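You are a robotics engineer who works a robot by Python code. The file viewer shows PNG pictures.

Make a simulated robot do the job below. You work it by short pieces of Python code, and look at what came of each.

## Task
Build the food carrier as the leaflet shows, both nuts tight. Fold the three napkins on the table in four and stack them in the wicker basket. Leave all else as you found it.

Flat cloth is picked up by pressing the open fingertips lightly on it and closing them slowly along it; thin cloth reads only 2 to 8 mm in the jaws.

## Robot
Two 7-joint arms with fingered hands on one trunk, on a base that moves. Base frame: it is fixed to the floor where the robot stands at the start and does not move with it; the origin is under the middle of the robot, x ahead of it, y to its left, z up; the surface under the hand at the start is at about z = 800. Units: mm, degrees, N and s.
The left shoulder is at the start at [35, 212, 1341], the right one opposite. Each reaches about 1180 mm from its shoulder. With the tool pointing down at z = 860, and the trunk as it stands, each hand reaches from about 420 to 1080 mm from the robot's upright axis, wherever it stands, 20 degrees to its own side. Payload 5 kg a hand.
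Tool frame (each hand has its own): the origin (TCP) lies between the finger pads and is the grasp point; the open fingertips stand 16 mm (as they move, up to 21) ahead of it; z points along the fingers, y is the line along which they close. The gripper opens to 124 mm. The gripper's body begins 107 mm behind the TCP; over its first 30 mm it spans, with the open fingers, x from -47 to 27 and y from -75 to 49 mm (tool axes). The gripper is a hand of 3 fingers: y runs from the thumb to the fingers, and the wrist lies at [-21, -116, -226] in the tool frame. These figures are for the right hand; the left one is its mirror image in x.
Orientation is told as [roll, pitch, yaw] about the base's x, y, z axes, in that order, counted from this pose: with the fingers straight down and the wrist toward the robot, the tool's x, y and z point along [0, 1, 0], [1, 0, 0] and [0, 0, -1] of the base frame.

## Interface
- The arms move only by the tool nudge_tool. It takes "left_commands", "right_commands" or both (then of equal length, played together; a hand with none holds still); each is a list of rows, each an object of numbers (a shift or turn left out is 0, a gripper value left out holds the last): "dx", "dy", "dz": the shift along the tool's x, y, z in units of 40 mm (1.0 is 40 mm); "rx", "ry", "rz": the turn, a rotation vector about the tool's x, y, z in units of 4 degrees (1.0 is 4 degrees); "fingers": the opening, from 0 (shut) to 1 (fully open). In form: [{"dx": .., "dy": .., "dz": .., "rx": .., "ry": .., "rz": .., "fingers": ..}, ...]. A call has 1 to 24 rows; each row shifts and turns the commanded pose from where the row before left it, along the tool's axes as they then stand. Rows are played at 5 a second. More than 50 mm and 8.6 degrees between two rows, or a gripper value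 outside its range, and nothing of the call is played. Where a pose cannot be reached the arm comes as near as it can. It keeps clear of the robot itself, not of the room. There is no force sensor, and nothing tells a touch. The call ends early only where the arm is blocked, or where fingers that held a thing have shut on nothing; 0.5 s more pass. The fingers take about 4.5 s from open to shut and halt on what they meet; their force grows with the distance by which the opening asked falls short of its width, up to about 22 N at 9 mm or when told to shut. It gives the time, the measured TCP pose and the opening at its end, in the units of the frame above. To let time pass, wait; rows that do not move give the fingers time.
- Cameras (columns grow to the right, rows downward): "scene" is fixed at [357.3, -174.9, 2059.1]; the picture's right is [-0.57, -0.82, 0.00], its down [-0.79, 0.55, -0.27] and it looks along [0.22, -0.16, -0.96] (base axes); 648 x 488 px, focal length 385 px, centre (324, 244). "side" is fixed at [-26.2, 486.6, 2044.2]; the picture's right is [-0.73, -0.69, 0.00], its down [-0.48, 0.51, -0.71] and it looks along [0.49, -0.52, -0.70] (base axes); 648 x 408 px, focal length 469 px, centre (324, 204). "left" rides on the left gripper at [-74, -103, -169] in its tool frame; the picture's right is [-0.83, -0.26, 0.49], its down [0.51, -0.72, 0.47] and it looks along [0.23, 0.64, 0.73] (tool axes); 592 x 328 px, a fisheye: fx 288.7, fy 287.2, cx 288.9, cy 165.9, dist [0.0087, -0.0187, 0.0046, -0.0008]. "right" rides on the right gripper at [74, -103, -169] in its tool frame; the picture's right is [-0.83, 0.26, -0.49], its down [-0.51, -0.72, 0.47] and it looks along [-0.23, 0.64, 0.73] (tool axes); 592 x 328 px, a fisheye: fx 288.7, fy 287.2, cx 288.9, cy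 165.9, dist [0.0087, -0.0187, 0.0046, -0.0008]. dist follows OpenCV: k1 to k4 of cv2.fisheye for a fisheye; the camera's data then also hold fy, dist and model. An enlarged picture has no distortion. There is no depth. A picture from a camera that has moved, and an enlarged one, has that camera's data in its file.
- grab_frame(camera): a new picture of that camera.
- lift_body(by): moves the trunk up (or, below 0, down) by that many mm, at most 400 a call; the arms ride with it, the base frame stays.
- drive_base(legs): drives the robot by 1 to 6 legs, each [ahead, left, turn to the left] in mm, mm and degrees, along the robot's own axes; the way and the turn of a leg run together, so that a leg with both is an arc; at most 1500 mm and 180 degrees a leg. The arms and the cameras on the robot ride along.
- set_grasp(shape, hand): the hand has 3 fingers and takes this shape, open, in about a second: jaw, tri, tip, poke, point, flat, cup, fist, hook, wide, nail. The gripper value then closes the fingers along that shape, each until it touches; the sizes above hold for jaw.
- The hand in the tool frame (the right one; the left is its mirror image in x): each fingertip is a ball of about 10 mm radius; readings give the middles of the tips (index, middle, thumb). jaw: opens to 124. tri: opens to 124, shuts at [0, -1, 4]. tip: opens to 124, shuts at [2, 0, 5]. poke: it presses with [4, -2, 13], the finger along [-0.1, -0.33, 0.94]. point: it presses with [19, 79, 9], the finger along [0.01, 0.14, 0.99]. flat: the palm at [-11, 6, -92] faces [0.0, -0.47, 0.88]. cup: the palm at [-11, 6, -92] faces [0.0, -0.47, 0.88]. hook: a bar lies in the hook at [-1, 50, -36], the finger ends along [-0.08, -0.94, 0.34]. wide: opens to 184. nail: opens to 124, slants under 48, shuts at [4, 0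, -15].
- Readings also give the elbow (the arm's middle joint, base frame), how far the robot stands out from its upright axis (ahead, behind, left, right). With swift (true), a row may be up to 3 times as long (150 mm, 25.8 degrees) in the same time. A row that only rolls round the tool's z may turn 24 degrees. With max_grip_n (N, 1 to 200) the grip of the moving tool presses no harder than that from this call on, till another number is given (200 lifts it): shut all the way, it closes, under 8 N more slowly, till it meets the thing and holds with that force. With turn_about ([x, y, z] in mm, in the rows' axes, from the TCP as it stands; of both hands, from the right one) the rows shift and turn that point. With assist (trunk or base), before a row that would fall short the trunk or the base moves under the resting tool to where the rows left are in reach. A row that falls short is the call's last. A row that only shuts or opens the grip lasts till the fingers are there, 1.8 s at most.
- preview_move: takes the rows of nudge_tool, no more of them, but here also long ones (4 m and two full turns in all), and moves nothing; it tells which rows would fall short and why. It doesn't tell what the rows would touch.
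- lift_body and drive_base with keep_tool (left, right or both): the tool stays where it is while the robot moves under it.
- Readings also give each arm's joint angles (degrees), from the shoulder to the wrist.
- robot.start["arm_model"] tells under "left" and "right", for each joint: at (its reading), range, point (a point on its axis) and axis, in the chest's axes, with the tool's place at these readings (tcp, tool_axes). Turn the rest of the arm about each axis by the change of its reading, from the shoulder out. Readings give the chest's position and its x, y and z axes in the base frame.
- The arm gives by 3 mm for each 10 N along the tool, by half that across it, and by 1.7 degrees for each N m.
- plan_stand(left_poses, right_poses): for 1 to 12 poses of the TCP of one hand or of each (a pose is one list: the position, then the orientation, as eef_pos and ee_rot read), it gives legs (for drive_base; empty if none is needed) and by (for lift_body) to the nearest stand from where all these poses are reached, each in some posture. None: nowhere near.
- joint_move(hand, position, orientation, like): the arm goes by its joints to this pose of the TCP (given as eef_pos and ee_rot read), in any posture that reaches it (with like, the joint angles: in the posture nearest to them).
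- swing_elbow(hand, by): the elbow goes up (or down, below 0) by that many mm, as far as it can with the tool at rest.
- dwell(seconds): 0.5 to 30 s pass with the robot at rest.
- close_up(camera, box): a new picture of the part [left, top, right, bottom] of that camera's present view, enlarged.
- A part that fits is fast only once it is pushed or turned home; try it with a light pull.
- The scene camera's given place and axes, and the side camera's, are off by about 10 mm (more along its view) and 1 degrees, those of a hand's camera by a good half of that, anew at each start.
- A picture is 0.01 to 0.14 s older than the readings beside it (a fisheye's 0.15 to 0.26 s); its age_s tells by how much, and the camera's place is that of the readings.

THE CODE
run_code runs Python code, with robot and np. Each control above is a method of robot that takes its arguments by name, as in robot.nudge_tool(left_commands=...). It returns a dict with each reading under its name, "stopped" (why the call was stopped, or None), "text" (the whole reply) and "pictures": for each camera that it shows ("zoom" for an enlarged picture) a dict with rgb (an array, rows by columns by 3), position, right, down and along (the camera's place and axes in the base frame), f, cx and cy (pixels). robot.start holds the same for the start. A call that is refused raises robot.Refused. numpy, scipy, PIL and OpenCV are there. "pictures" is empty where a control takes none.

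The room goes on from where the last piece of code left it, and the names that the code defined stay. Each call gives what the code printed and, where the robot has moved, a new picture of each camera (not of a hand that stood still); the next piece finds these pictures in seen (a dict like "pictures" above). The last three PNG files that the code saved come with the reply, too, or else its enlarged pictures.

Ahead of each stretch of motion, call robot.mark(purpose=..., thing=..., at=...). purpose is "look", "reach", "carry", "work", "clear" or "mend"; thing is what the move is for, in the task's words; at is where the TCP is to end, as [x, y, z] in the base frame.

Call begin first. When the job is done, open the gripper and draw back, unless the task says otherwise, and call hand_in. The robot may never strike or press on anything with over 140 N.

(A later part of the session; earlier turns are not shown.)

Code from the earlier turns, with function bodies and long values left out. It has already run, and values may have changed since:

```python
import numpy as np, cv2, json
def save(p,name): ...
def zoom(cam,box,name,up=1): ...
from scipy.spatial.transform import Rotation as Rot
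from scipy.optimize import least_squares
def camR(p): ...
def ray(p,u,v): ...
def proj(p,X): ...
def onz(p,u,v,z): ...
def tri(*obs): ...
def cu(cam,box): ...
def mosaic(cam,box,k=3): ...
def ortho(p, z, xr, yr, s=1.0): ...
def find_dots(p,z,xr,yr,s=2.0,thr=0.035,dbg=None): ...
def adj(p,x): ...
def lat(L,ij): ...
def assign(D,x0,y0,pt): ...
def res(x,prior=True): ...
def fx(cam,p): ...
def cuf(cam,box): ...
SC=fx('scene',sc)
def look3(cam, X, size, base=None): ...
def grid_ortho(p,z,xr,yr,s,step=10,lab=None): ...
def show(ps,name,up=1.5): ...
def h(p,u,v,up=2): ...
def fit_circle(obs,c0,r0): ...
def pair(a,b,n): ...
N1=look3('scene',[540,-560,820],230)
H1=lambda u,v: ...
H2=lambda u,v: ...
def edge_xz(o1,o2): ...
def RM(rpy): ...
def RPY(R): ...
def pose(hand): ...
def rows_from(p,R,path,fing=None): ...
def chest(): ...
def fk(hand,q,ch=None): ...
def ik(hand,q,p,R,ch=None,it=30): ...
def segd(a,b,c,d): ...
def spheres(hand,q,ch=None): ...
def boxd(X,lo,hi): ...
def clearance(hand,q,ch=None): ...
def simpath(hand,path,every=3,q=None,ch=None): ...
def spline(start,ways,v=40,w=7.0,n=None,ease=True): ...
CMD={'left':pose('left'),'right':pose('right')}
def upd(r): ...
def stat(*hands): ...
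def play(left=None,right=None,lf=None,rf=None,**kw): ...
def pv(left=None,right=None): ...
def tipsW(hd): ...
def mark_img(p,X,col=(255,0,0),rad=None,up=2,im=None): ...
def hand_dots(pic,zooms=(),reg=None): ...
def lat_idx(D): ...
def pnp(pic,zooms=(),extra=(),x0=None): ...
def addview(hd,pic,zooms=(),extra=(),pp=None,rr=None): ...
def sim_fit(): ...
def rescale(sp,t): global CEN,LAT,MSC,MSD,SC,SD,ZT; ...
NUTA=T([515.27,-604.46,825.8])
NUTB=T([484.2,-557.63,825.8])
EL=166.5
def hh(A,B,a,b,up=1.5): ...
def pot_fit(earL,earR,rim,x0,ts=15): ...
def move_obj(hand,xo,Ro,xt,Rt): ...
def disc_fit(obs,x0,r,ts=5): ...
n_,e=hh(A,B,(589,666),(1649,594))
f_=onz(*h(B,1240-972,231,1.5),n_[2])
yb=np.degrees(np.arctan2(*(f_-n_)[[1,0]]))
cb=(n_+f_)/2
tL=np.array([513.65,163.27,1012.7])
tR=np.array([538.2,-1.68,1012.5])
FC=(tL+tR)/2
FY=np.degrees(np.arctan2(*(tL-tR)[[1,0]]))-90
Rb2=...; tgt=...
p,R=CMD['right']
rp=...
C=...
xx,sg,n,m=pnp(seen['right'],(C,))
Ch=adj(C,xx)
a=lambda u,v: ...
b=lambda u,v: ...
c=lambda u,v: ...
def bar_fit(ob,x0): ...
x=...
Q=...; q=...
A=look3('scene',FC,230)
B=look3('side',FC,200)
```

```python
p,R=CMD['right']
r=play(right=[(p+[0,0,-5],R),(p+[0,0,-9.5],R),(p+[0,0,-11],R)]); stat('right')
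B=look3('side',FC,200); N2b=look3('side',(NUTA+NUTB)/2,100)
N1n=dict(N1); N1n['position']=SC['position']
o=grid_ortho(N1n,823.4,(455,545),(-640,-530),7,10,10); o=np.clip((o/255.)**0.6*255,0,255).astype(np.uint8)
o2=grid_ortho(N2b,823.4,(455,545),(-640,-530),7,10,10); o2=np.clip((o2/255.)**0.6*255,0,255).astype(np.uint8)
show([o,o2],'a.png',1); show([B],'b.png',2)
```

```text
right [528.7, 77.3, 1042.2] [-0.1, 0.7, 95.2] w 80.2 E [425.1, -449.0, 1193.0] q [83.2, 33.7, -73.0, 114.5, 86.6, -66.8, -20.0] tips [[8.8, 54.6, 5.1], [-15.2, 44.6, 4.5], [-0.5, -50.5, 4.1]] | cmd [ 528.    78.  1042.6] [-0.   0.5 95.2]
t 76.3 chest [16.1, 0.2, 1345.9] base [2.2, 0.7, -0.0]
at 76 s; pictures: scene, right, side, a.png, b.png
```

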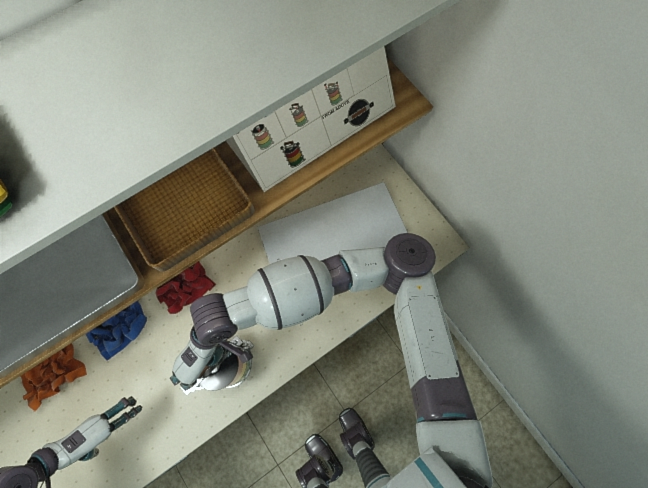

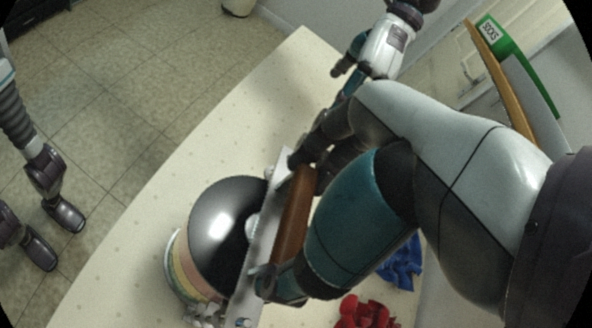

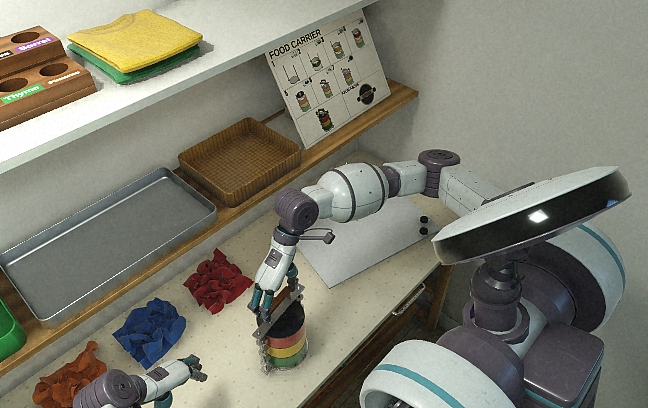

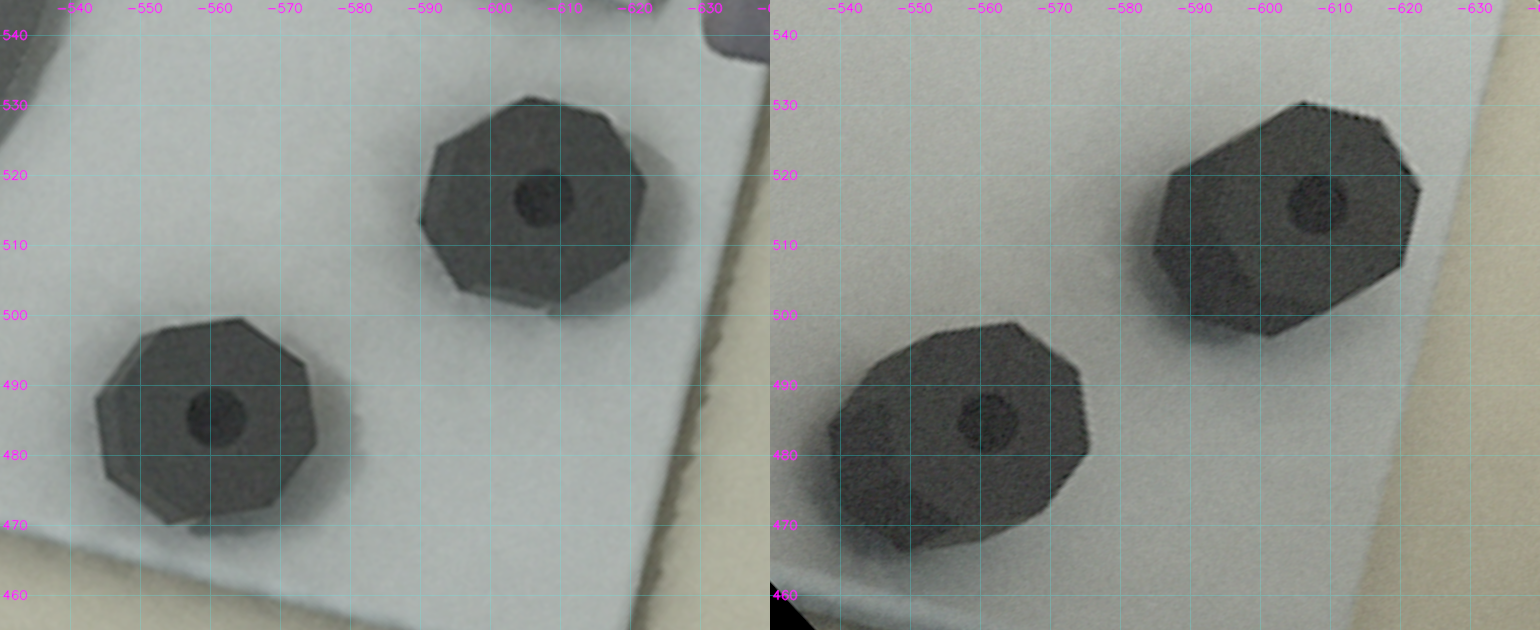

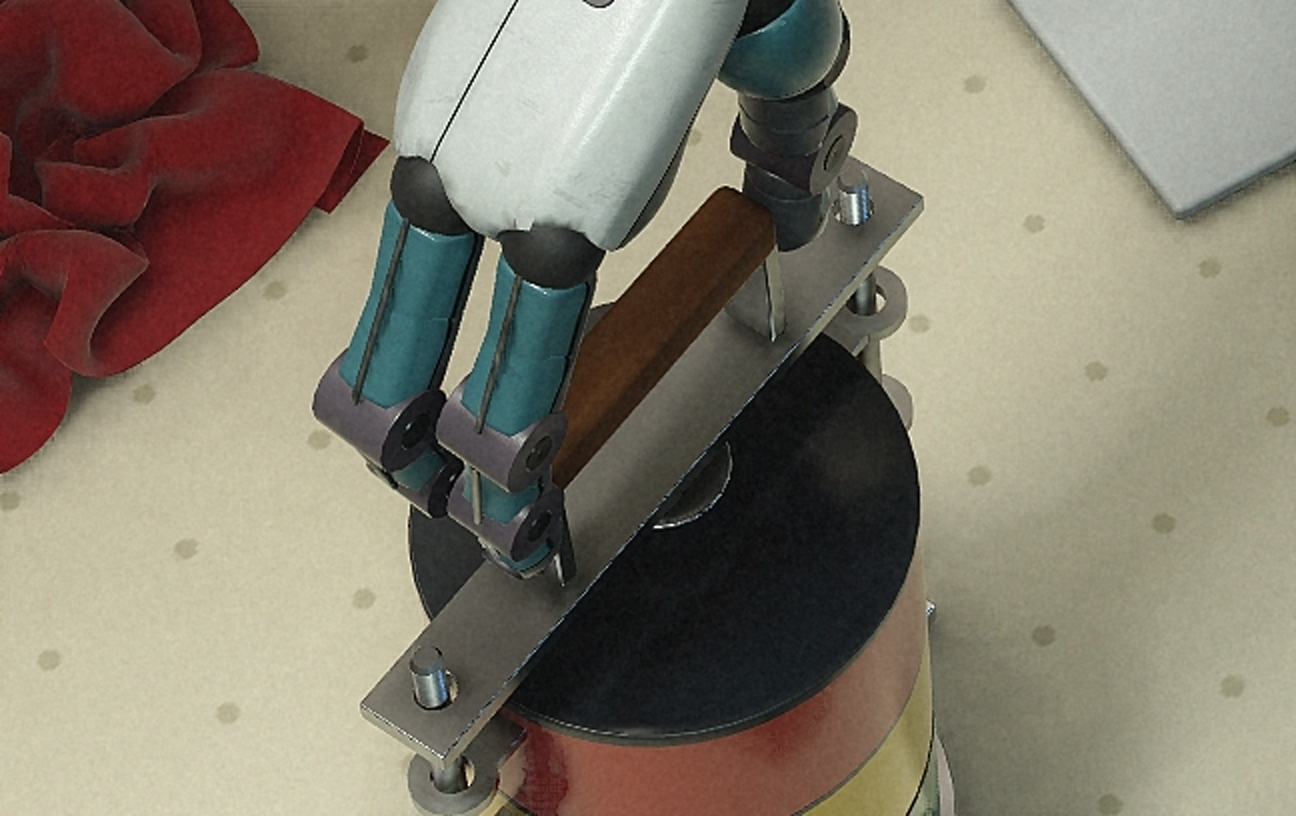

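```python
NUTB=np.array([485.1,-560.9,823.4]); NUTA=np.array([516.3,-607.9,823.4])
robot.mark(purpose='clear',thing='handle bar',at=[528,78,1090])
upd(robot.set_grasp(shape='tri',hand='right')); stat('right')
p,R=CMD['right']
Rn=RM([0,0,7.8]); gn=np.array([NUTB[0],NUTB[1],836.])+Rn@np.array([1.5,1,0])
rp=spline(CMD['right'],[(p+[0,0,35],R),(p+[-2,-70,48],[0,0,82]),([505,-330,1010],[0,0,35]),(gn+[2,25,75],Rn),(gn+[0,0,12],Rn)])+[(gn+[0,0,2],Rn),(gn,Rn)]
simpath('right',rp,5)
if pv(right=rp):
    robot.mark(purpose='reach',thing='first nut',at=[float(gn[0]),float(gn[1]),825])
    f=[None]*len(rp); f[4]=0.36
    r=play(right=rp,rf=f); stat('right')
    A=look3('scene',NUTB,160); B=look3('side',NUTB,130); C=cu('right',[210,130,370,300])
    show([mark_img(A,tipsW('right'),rad=10,up=1.5),mark_img(B,tipsW('right'),rad=10,up=1.5)],'a.png',1); show([C],'b.png',1.5)
    F1=look3('scene',[526,81,1000],230); F2=look3('side',[526,81,990],200)
    show([mark_img(F1,np.vstack([tL,tR]),rad=6,up=1.5),mark_img(F2,np.vstack([tL,tR]),rad=6,up=1.5)],'c.png',1)
```

```text
right [528.7, 77.3, 1042.1] [-0.1, 0.7, 95.2] w 115.3 E [425.1, -449.0, 1193.0] q [83.2, 33.7, -73.0, 114.5, 86.6, -66.7, -20.0] tips [[11.1, 68.8, 5.1], [-12.0, 70.2, 4.5], [-0.4, -69.3, 3.3]] | cmd [ 528.    78.  1042.6] [-0.   0.5 95.2]
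t 77.2 chest [15.9, 0.2, 1346.0] base [2.2, 0.7, -0.0]
0 [ 528.   78. 1062.] err 0 q [ 84.  34. -72. 115.  88. -68. -19.] E [ 429. -448. 1202.] [(126, 'basket', 'fore'), (131, 'shelf', 'hand')]
5 [ 522.  -84. 1082.] err 0 q [ 82.  57. -67. 128.  82. -63.  -1.] E [ 307. -593. 1236.] [(127, 'wallR', 'upper'), (152, 'shelf', 'hand')]
10 [ 509. -268. 1031.] err 0 q [ 72.  81. -67. 132.  75. -49.   8.] E [ 132. -679. 1294.] [(41, 'wallR', 'upper'), (163, 'shelf', 'hand')]
15 [ 495. -449.  968.] err 0 q [ 65.  96. -73. 125.  68. -32.  18.] E [  27. -691. 1362.] [(29, 'wallR', 'upper'), (190, 'shelf', 'hand')]
20 [ 486. -559.  848.] err 0 q [ 60.  94. -84. 111.  51. -19.  36.] E [  37. -691. 1345.] [(29, 'wallR', 'upper'), (118, 'table', 'hand')]
22 [ 486. -559.  836.] err 0 q [ 60.  94. -85. 111.  49. -18.  38.] E [  42. -691. 1339.] [(29, 'wallR', 'upper'), (106, 'table', 'hand')]
every row is in reach
right fingertips at the last pose, as now bent (base frame): [[555.0, -538.0, 832.0], [560.0, -562.0, 831.0], [415.0, -570.0, 834.0]]
right [486.4, -560.3, 835.9] [0.1, 0.0, 8.0] w 43.9 E [41.9, -690.9, 1339.1] q [59.3, 93.7, -83.4, 110.6, 49.5, -17.8, 37.1] tips [[12.1, 31.4, 4.7], [-12.5, 31.5, 4.9], [0.1, -33.0, 3.7]] | cmd [ 485.9 -559.3  836. ] [0.  0.  7.8]
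t 83.0 chest [17.0, -0.2, 1344.3] base [2.2, 0.7, -0.0]
at 83 s; pictures: scene, right, side, a.png, b.png, c.png
```

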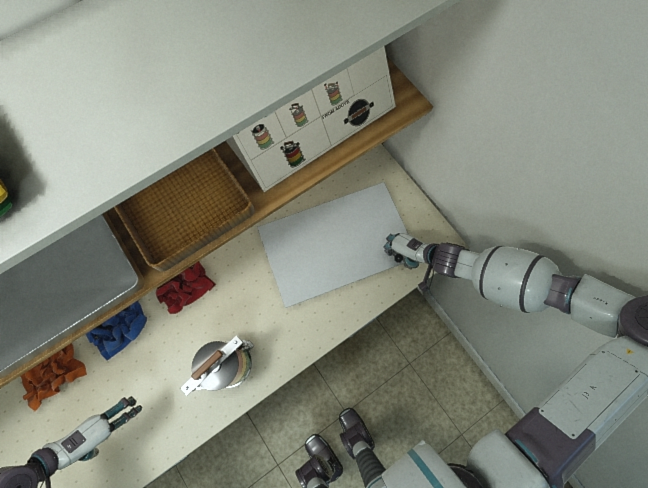

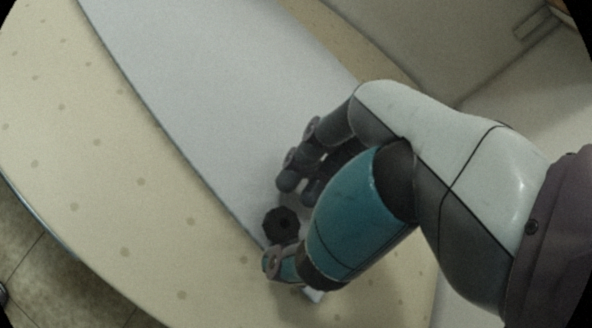

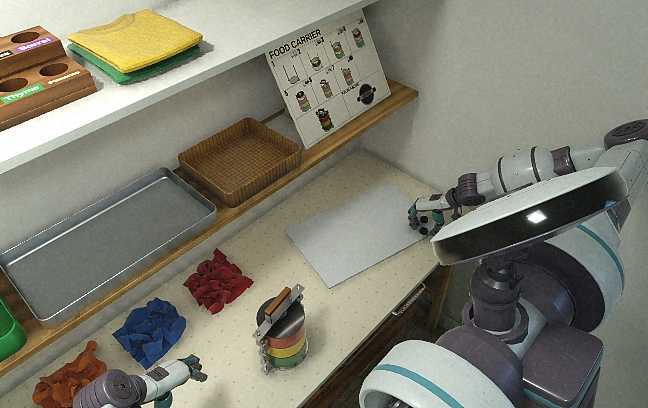

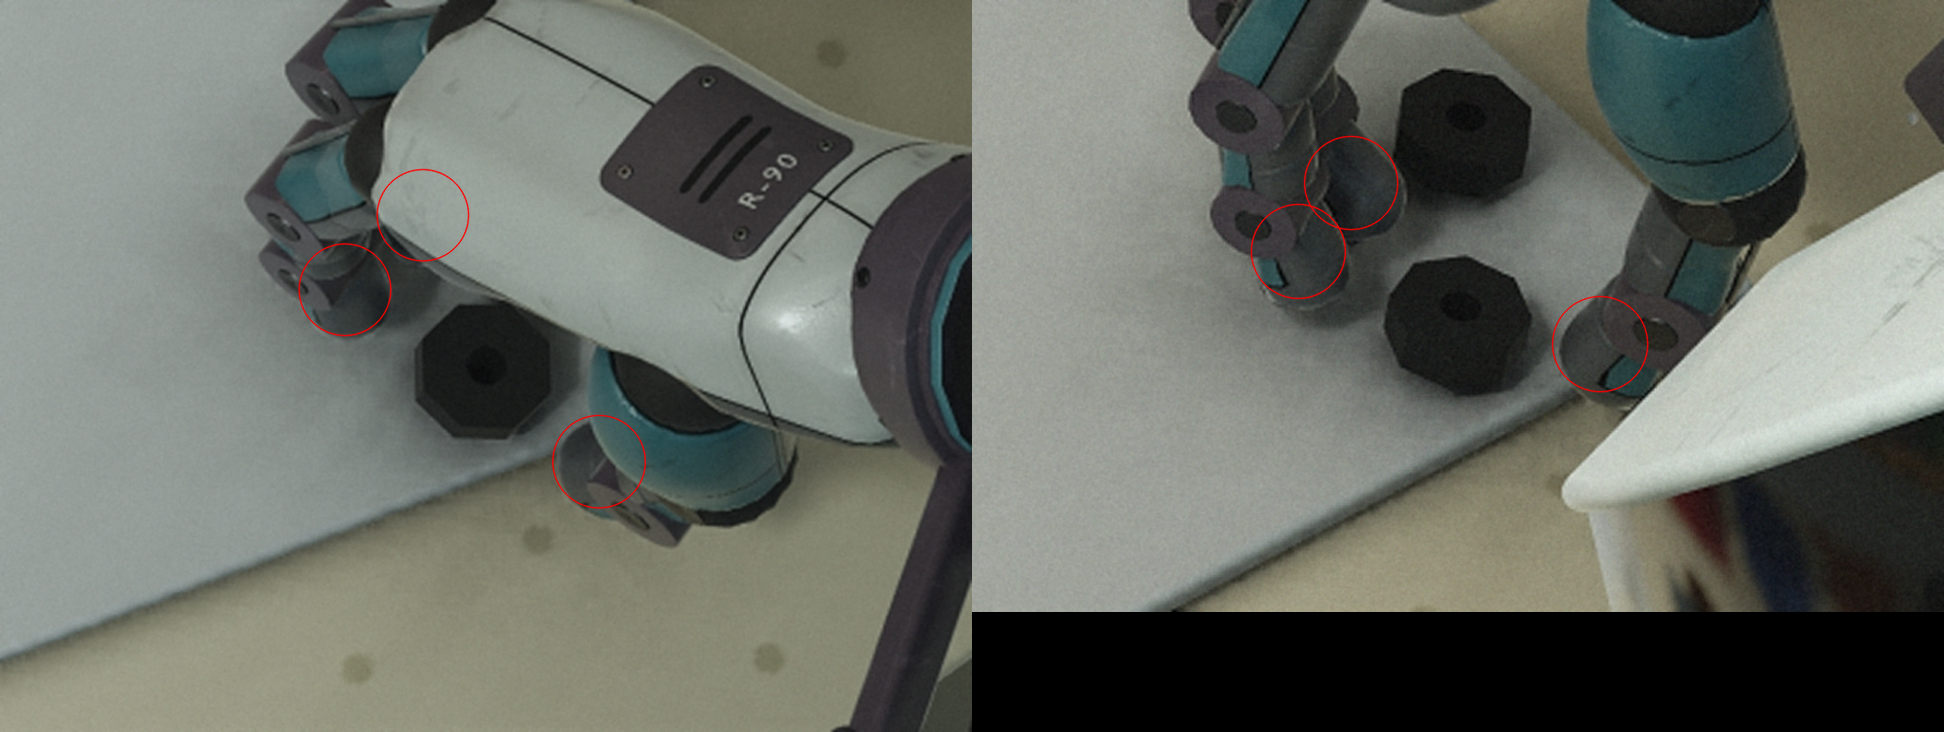

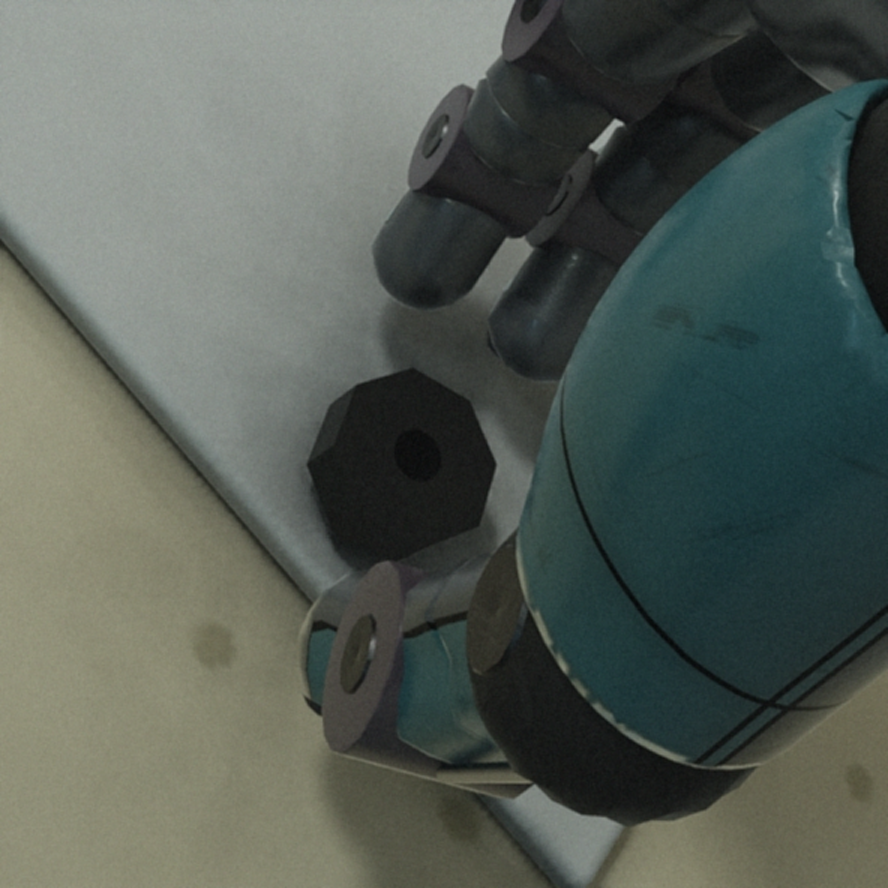

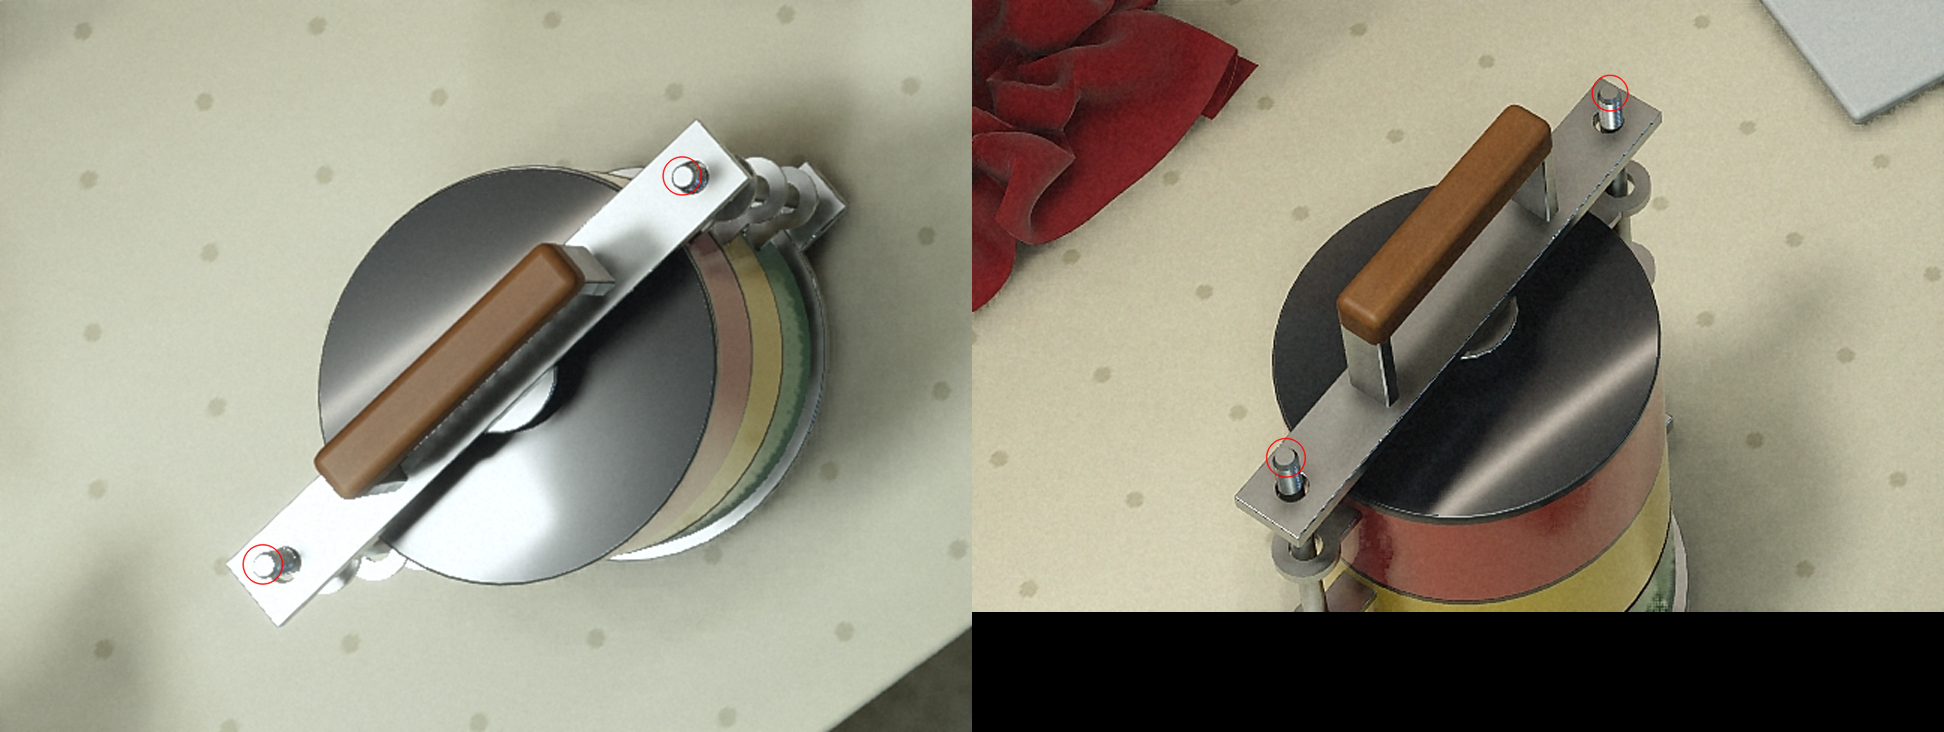

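```python
print('bar holes',hh(F1,F2,(283,563),(1292,486)),hh(F1,F2,(692,177),(1608,121)))
p,R=CMD['right']; q=p+[-0.5,-0.5,-9.5]
r=play(right=[(q+[0,0,2],R),(q,R),(q,R)],rf=[None,0.33,0.05],max_grip_n=14); stat('right')
A=look3('scene',NUTB,160); B=look3('side',NUTB,130); C=cu('right',[210,130,370,300])
show([mark_img(A,NUTB,rad=4.2,up=1.5),mark_img(B,NUTB,rad=4.2,up=1.5)],'a.png',1); show([C],'b.png',1.5)
```

```text
bar holes (array([512.62, 163.26, 996.57]), [0.2, 0.2]) (array([538.85,  -1.17, 995.91]), [0.4, 0.4])
right [486.2, -560.2, 827.1] [0.1, -0.1, 8.0] w 22.1 E [46.2, -690.9, 1334.0] q [59.0, 93.1, -83.9, 109.9, 47.4, -17.1, 38.9] tips [[12.8, 20.3, 4.7], [-11.7, 19.0, 3.9], [1.5, -20.0, 3.4]] | cmd [ 485.4 -559.8  826.5] [0.  0.  7.8]
t 85.0 chest [16.7, 0.0, 1344.3] base [2.2, 0.7, -0.0]
at 85 s; pictures: scene, right, side, a.png, b.png
```

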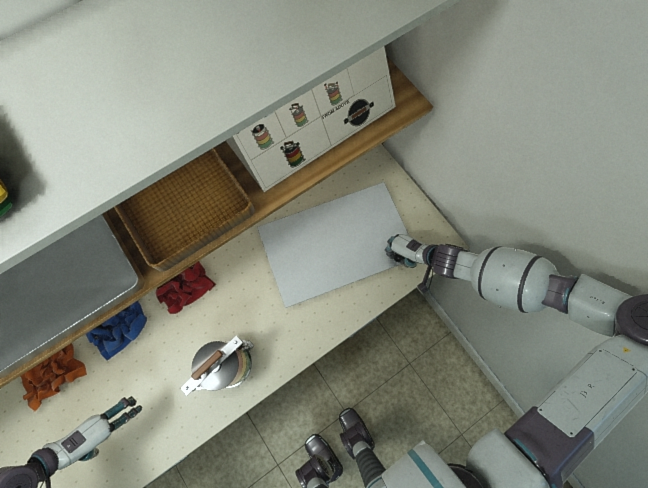

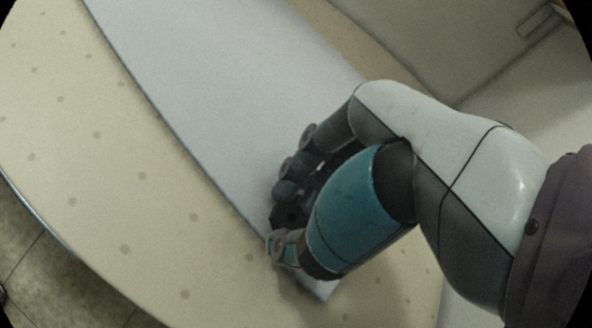

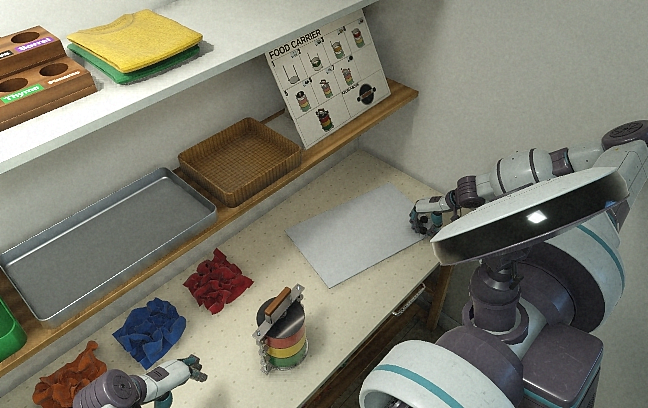

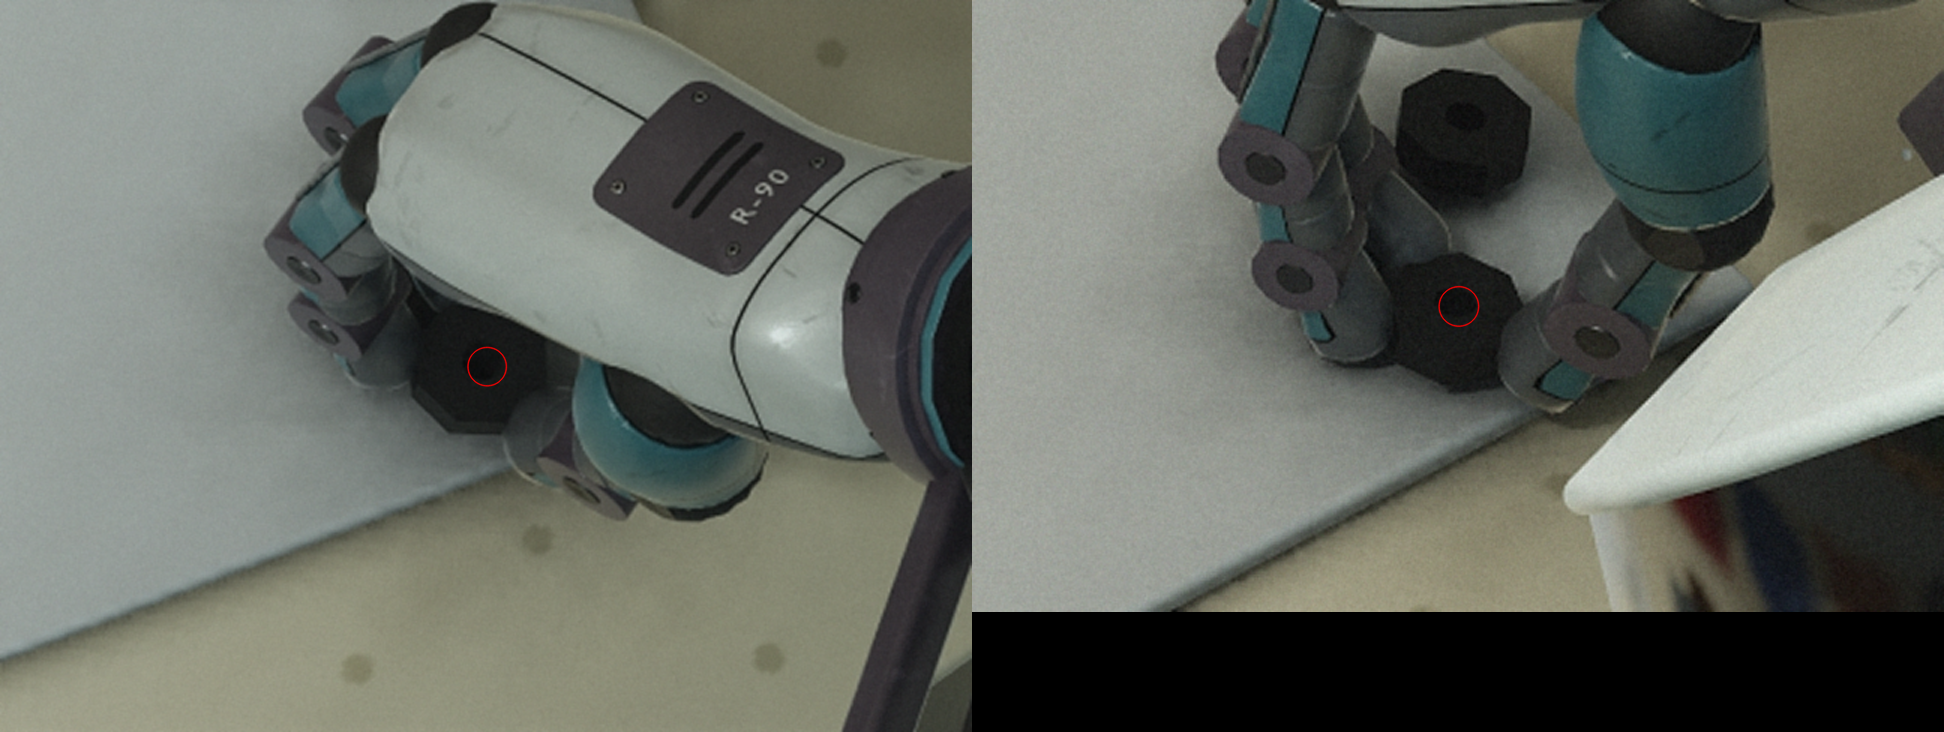

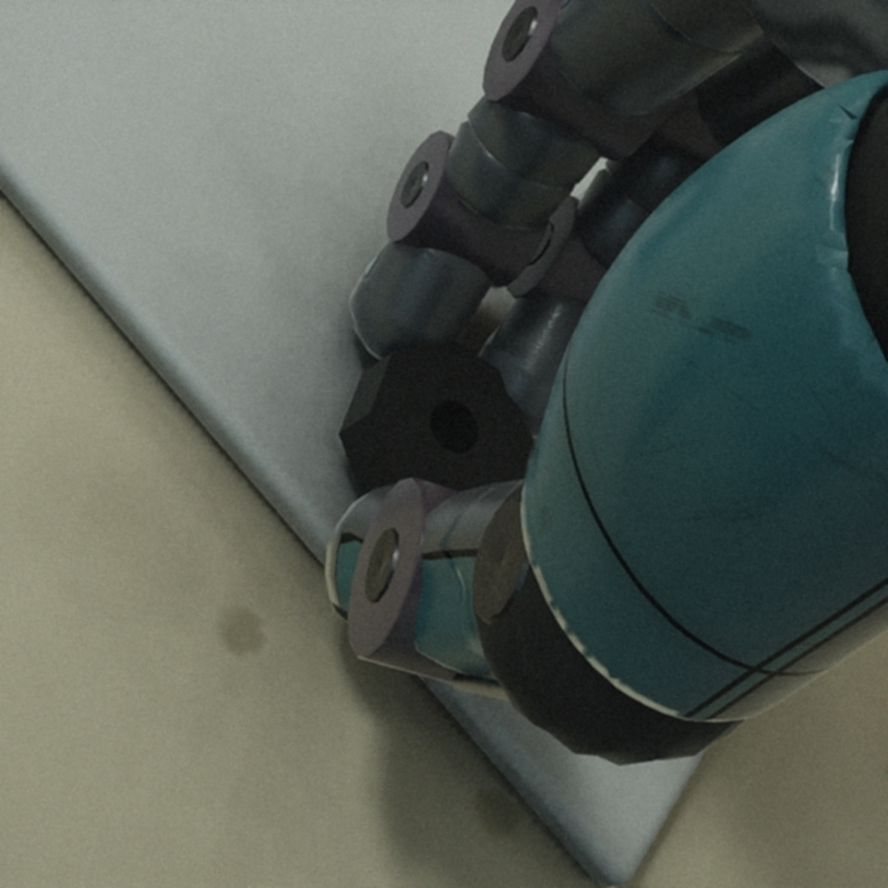

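```python
Rn2=RM([0,0,38]); tgt=np.array([tR[0]+1.5,tR[1]+1,1042.])
robot.mark(purpose='carry',thing='first nut onto the right rod',at=[float(tgt[0]),float(tgt[1]),1030])
p,R=CMD['right']
rp=[(p+[0,0,10],R)]+spline((p+[0,0,10],R),[(p+[2,15,70],R),([515,-280,1020],[0,0,22]),([536,-60,1072],[0,0,35]),(tgt+[0,-2,18],Rn2),(tgt+[0,0,3],Rn2)])+[(tgt,Rn2),(tgt,Rn2)]
q=simpath('right',rp,6)
tw=[(tgt-[0,0,15],RM([0,0,y])) for y in np.arange(38,-50,-10)]
simpath('right',tw,2,q=q)
if pv(right=rp+tw):
    r=play(right=rp); stat('right')
    A=look3('scene',tR,130); B=look3('side',tR+[0,0,10],110); C=cu('right',[210,130,370,300])
    show([mark_img(A,tR,rad=3.8,up=1.5),mark_img(B,tR,rad=3.8,up=1.5)],'a.png',1); show([C],'b.png',1.5)
```

```text
0 [ 485. -560.  836.] err 0 q [ 59.  94. -83. 111.  49. -18.  38.] E [  41. -691. 1339.] [(29, 'wallR', 'upper'), (106, 'table', 'hand')]
6 [ 501. -419.  977.] err 0 q [ 66.  94. -72. 129.  58. -38.  34.] E [  41. -691. 1350.] [(29, 'wallR', 'upper'), (182, 'shelf', 'hand')]
12 [ 524. -197. 1047.] err 0 q [ 74.  70. -66. 137.  55. -65.  42.] E [ 208. -651. 1251.] [(69, 'wallR', 'upper'), (149, 'shelf', 'hand')]
18 [ 540.   -1. 1045.] err 0 q [ 79.  43. -71. 131.  50. -76.  45.] E [ 374. -514. 1183.] [(104, 'rodR', 'hand'), (132, 'shelf', 'hand')]
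20 [ 540.   -1. 1042.] err 0 q [ 79.  43. -71. 131.  49. -76.  45.] E [ 373. -514. 1181.] [(101, 'rodR', 'hand'), (132, 'shelf', 'hand')]
0 [ 540.   -1. 1027.] err 0 q [ 78.  43. -72. 131.  48. -75.  45.] E [ 369. -515. 1174.] [(86, 'rodR', 'hand'), (133, 'shelf', 'hand')]
2 [ 540.   -1. 1027.] err 0 q [ 76.  39. -72. 132.  38. -89.  66.] E [ 385. -486. 1156.] [(86, 'rodR', 'hand'), (134, 'shelf', 'hand')]
4 [ 540.   -1. 1027.] err 0 q [  75.   33.  -72.  132.   33. -105.   83.] E [ 403. -446. 1138.] [(86, 'rodR', 'hand'), (137, 'shelf', 'hand')]
6 [ 540.   -1. 1027.] err 3 q [  84.   29.  -81.  129.   38. -115.  107.] E [ 442. -414. 1183.] [(86, 'rodR', 'hand'), (141, 'shelf', 'hand')]
8 [ 540.   -1. 1027.] err 0 q [ 100.   25.  -96.  124.   57. -115.  138.] E [ 483. -379. 1287.] [(86, 'rodR', 'hand'), (146, 'shelf', 'hand')]
every row is in reach
right fingertips at the last pose, as now bent (base frame): [[564.0, -5.0, 1021.0], [547.0, -23.0, 1022.0], [526.0, 13.0, 1023.0]]
right [539.6, -2.2, 1041.0] [0.0, 0.1, 37.9] w 21.8 E [374.0, -516.9, 1193.0] q [80.2, 43.6, -73.2, 130.7, 49.4, -74.5, 46.2] tips [[12.8, 20.3, 4.7], [-11.7, 19.0, 3.9], [1.5, -20.0, 3.4]] | cmd [ 539.7   -0.7 1042. ] [ 0.  0. 38.]
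t 89.3 chest [15.5, -0.8, 1346.4] base [2.2, 0.6, -0.0]
at 89 s; pictures: scene, right, side, a.png, b.png
```

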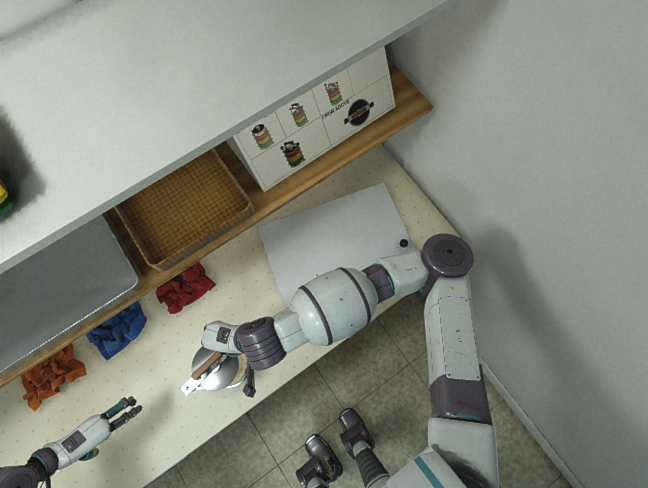

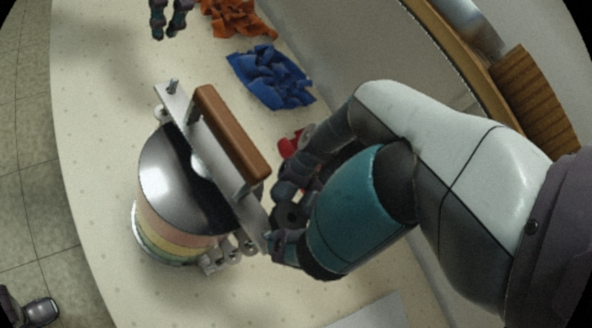

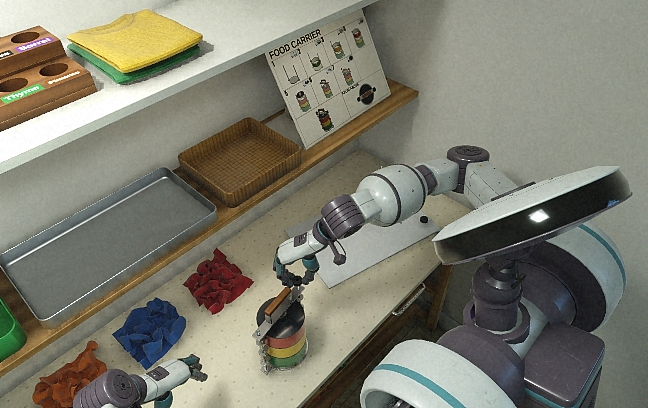

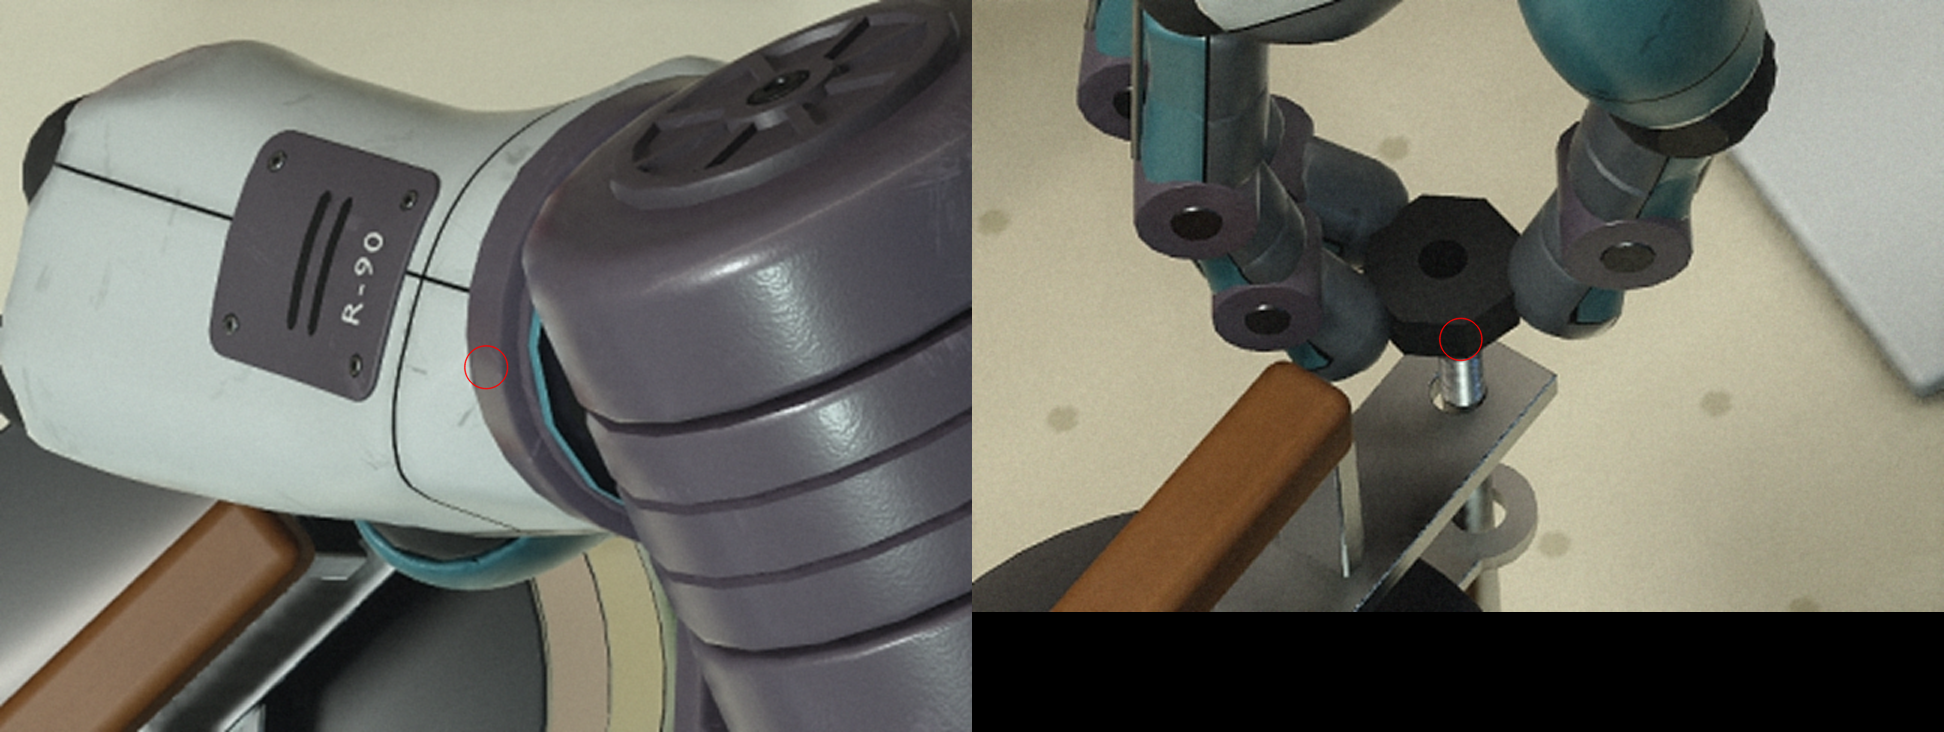

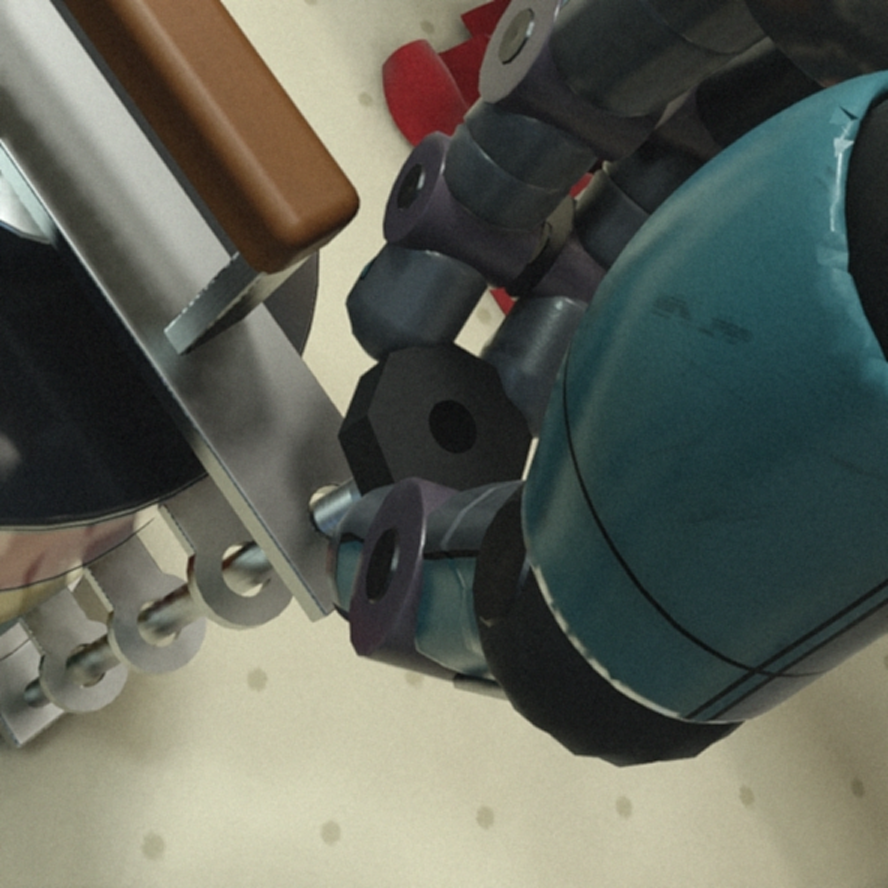

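```python
C3=cu('right',[130,60,260,190]); show([C3],'a.png',1.5)
xx,sg,n,m=pnp(seen['right'],(C,C3)); print(xx,sg,n,m); Ch=adj(C,xx)
rod=np.array([tR+[-(0.006*k),0,-k] for k in(0,16,50,100,150,204)])
print(proj(Ch,rod)*1.5)
X,e=tri(h(B,1442-972,258,1.5),h(Ch,453,426,1.5)); print(X,e,X-tR)
p,R=pose('right'); print('tool',R.T@(X-p))
show([mark_img(Ch,np.vstack([rod,X]),rad=3.8,up=1.5),mark_img(adj(C3,xx),np.vstack([tL]),rad=3,up=1.5)],'a.png',1)
```

```text
[-1.9  -1.56  5.   -1.08  0.67  0.58] [0.74 0.52 0.47 0.06 0.09 0.04] 49 1.0530604942148973
[[373.79 484.03]
 [332.47 509.49]
 [256.71 556.19]
 [167.85 610.96]
 [ 98.1  653.96]
 [ 37.86 691.08]]
[ 540.22   -0.17 1037.14] [0.4, 0.4] [ 2.02  1.51 24.64]
tool [1.22 1.74 3.86]
at 89 s; pictures: a.png
```

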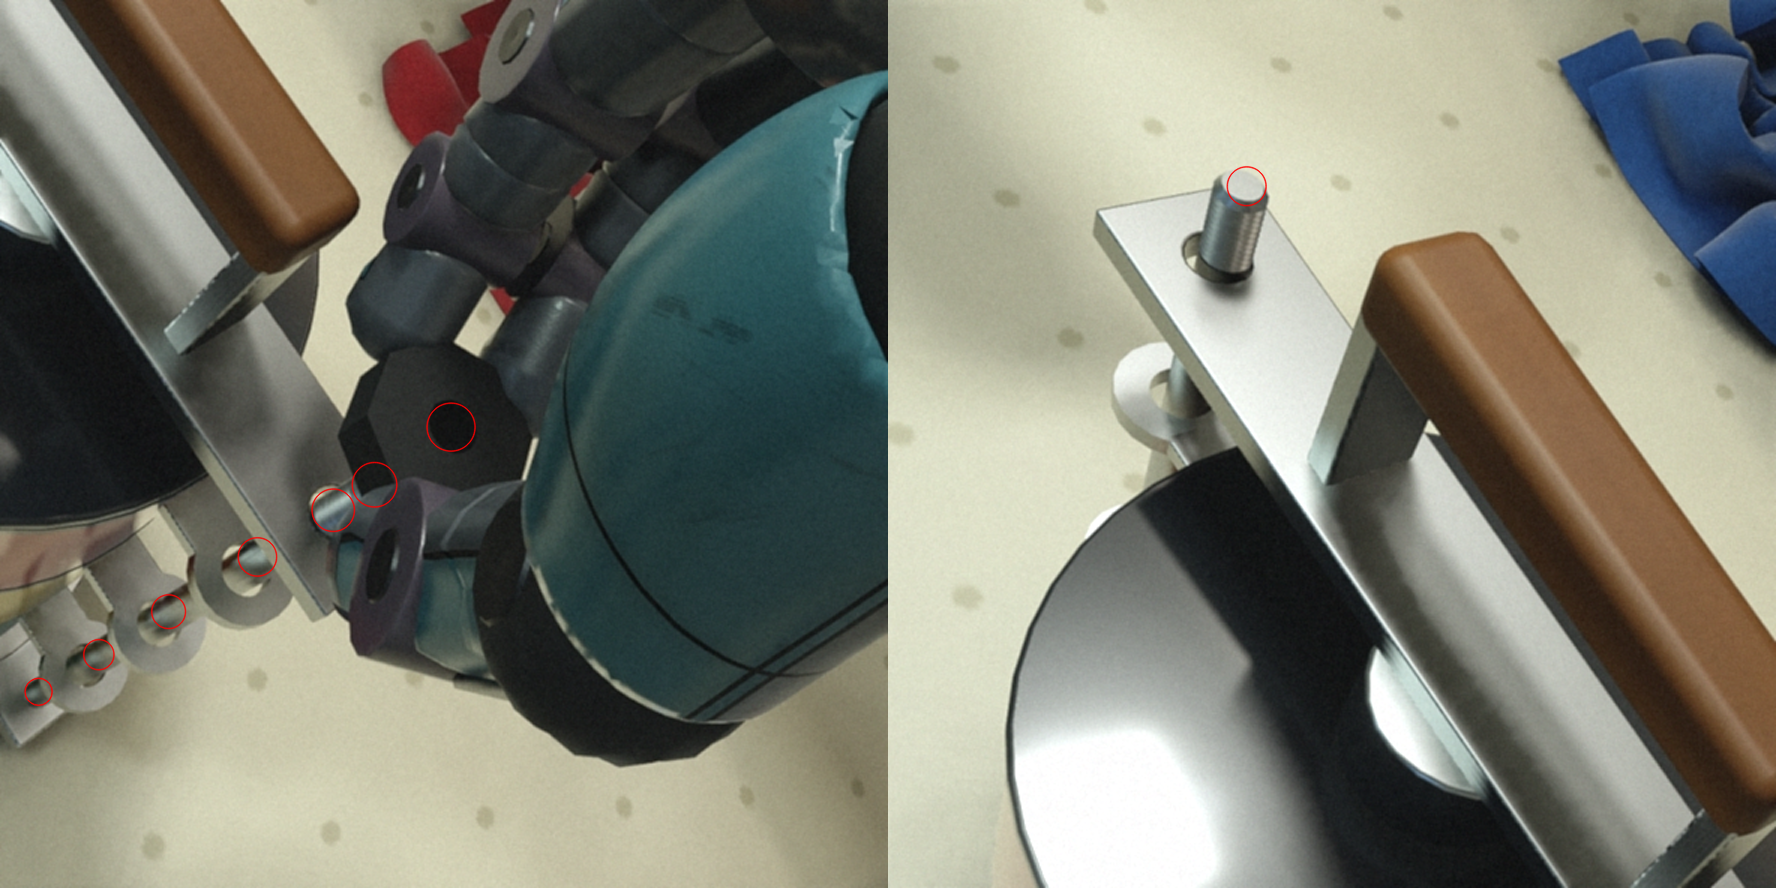

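```python
p,R=CMD['right']; q=p+[-2.0,-2.2,0]
r=play(right=[(q+[0,0,-3],R),(q+[0,0,-5.5],R),(q+[0,0,-5.5],R)]); stat('right')
def nutlook(rod):
    global B,C,Ch,A
    B=look3('side',rod+[0,0,10],110); C=cu('right',[210,130,370,300]); A=look3('scene',rod,130)
    xx,sg,n,m=pnp(seen['right'] if False else robot.grab_frame(camera='right')['pictures']['right'],(C,)); Ch=adj(C,xx)
    pts=np.array([rod+[0,0,k] for k in(-16,0,10,18)])
    show([mark_img(B,pts,up=1.5),mark_img(Ch,pts,up=1.5)],'a.png',1)
nutlook(tR)
```

```text
right [538.2, -3.5, 1035.6] [0.0, 0.0, 37.9] w 21.8 E [371.1, -520.1, 1191.1] q [79.6, 44.1, -73.3, 130.9, 48.7, -74.1, 46.2] tips [[12.8, 20.3, 4.7], [-11.7, 19.0, 3.9], [1.5, -20.0, 3.4]] | cmd [ 537.7   -2.9 1036.5] [ 0.  0. 38.]
t 90.1 chest [15.8, 0.3, 1346.6] base [2.2, 0.7, -0.0]
at 90 s; pictures: scene, right, side, a.png
```

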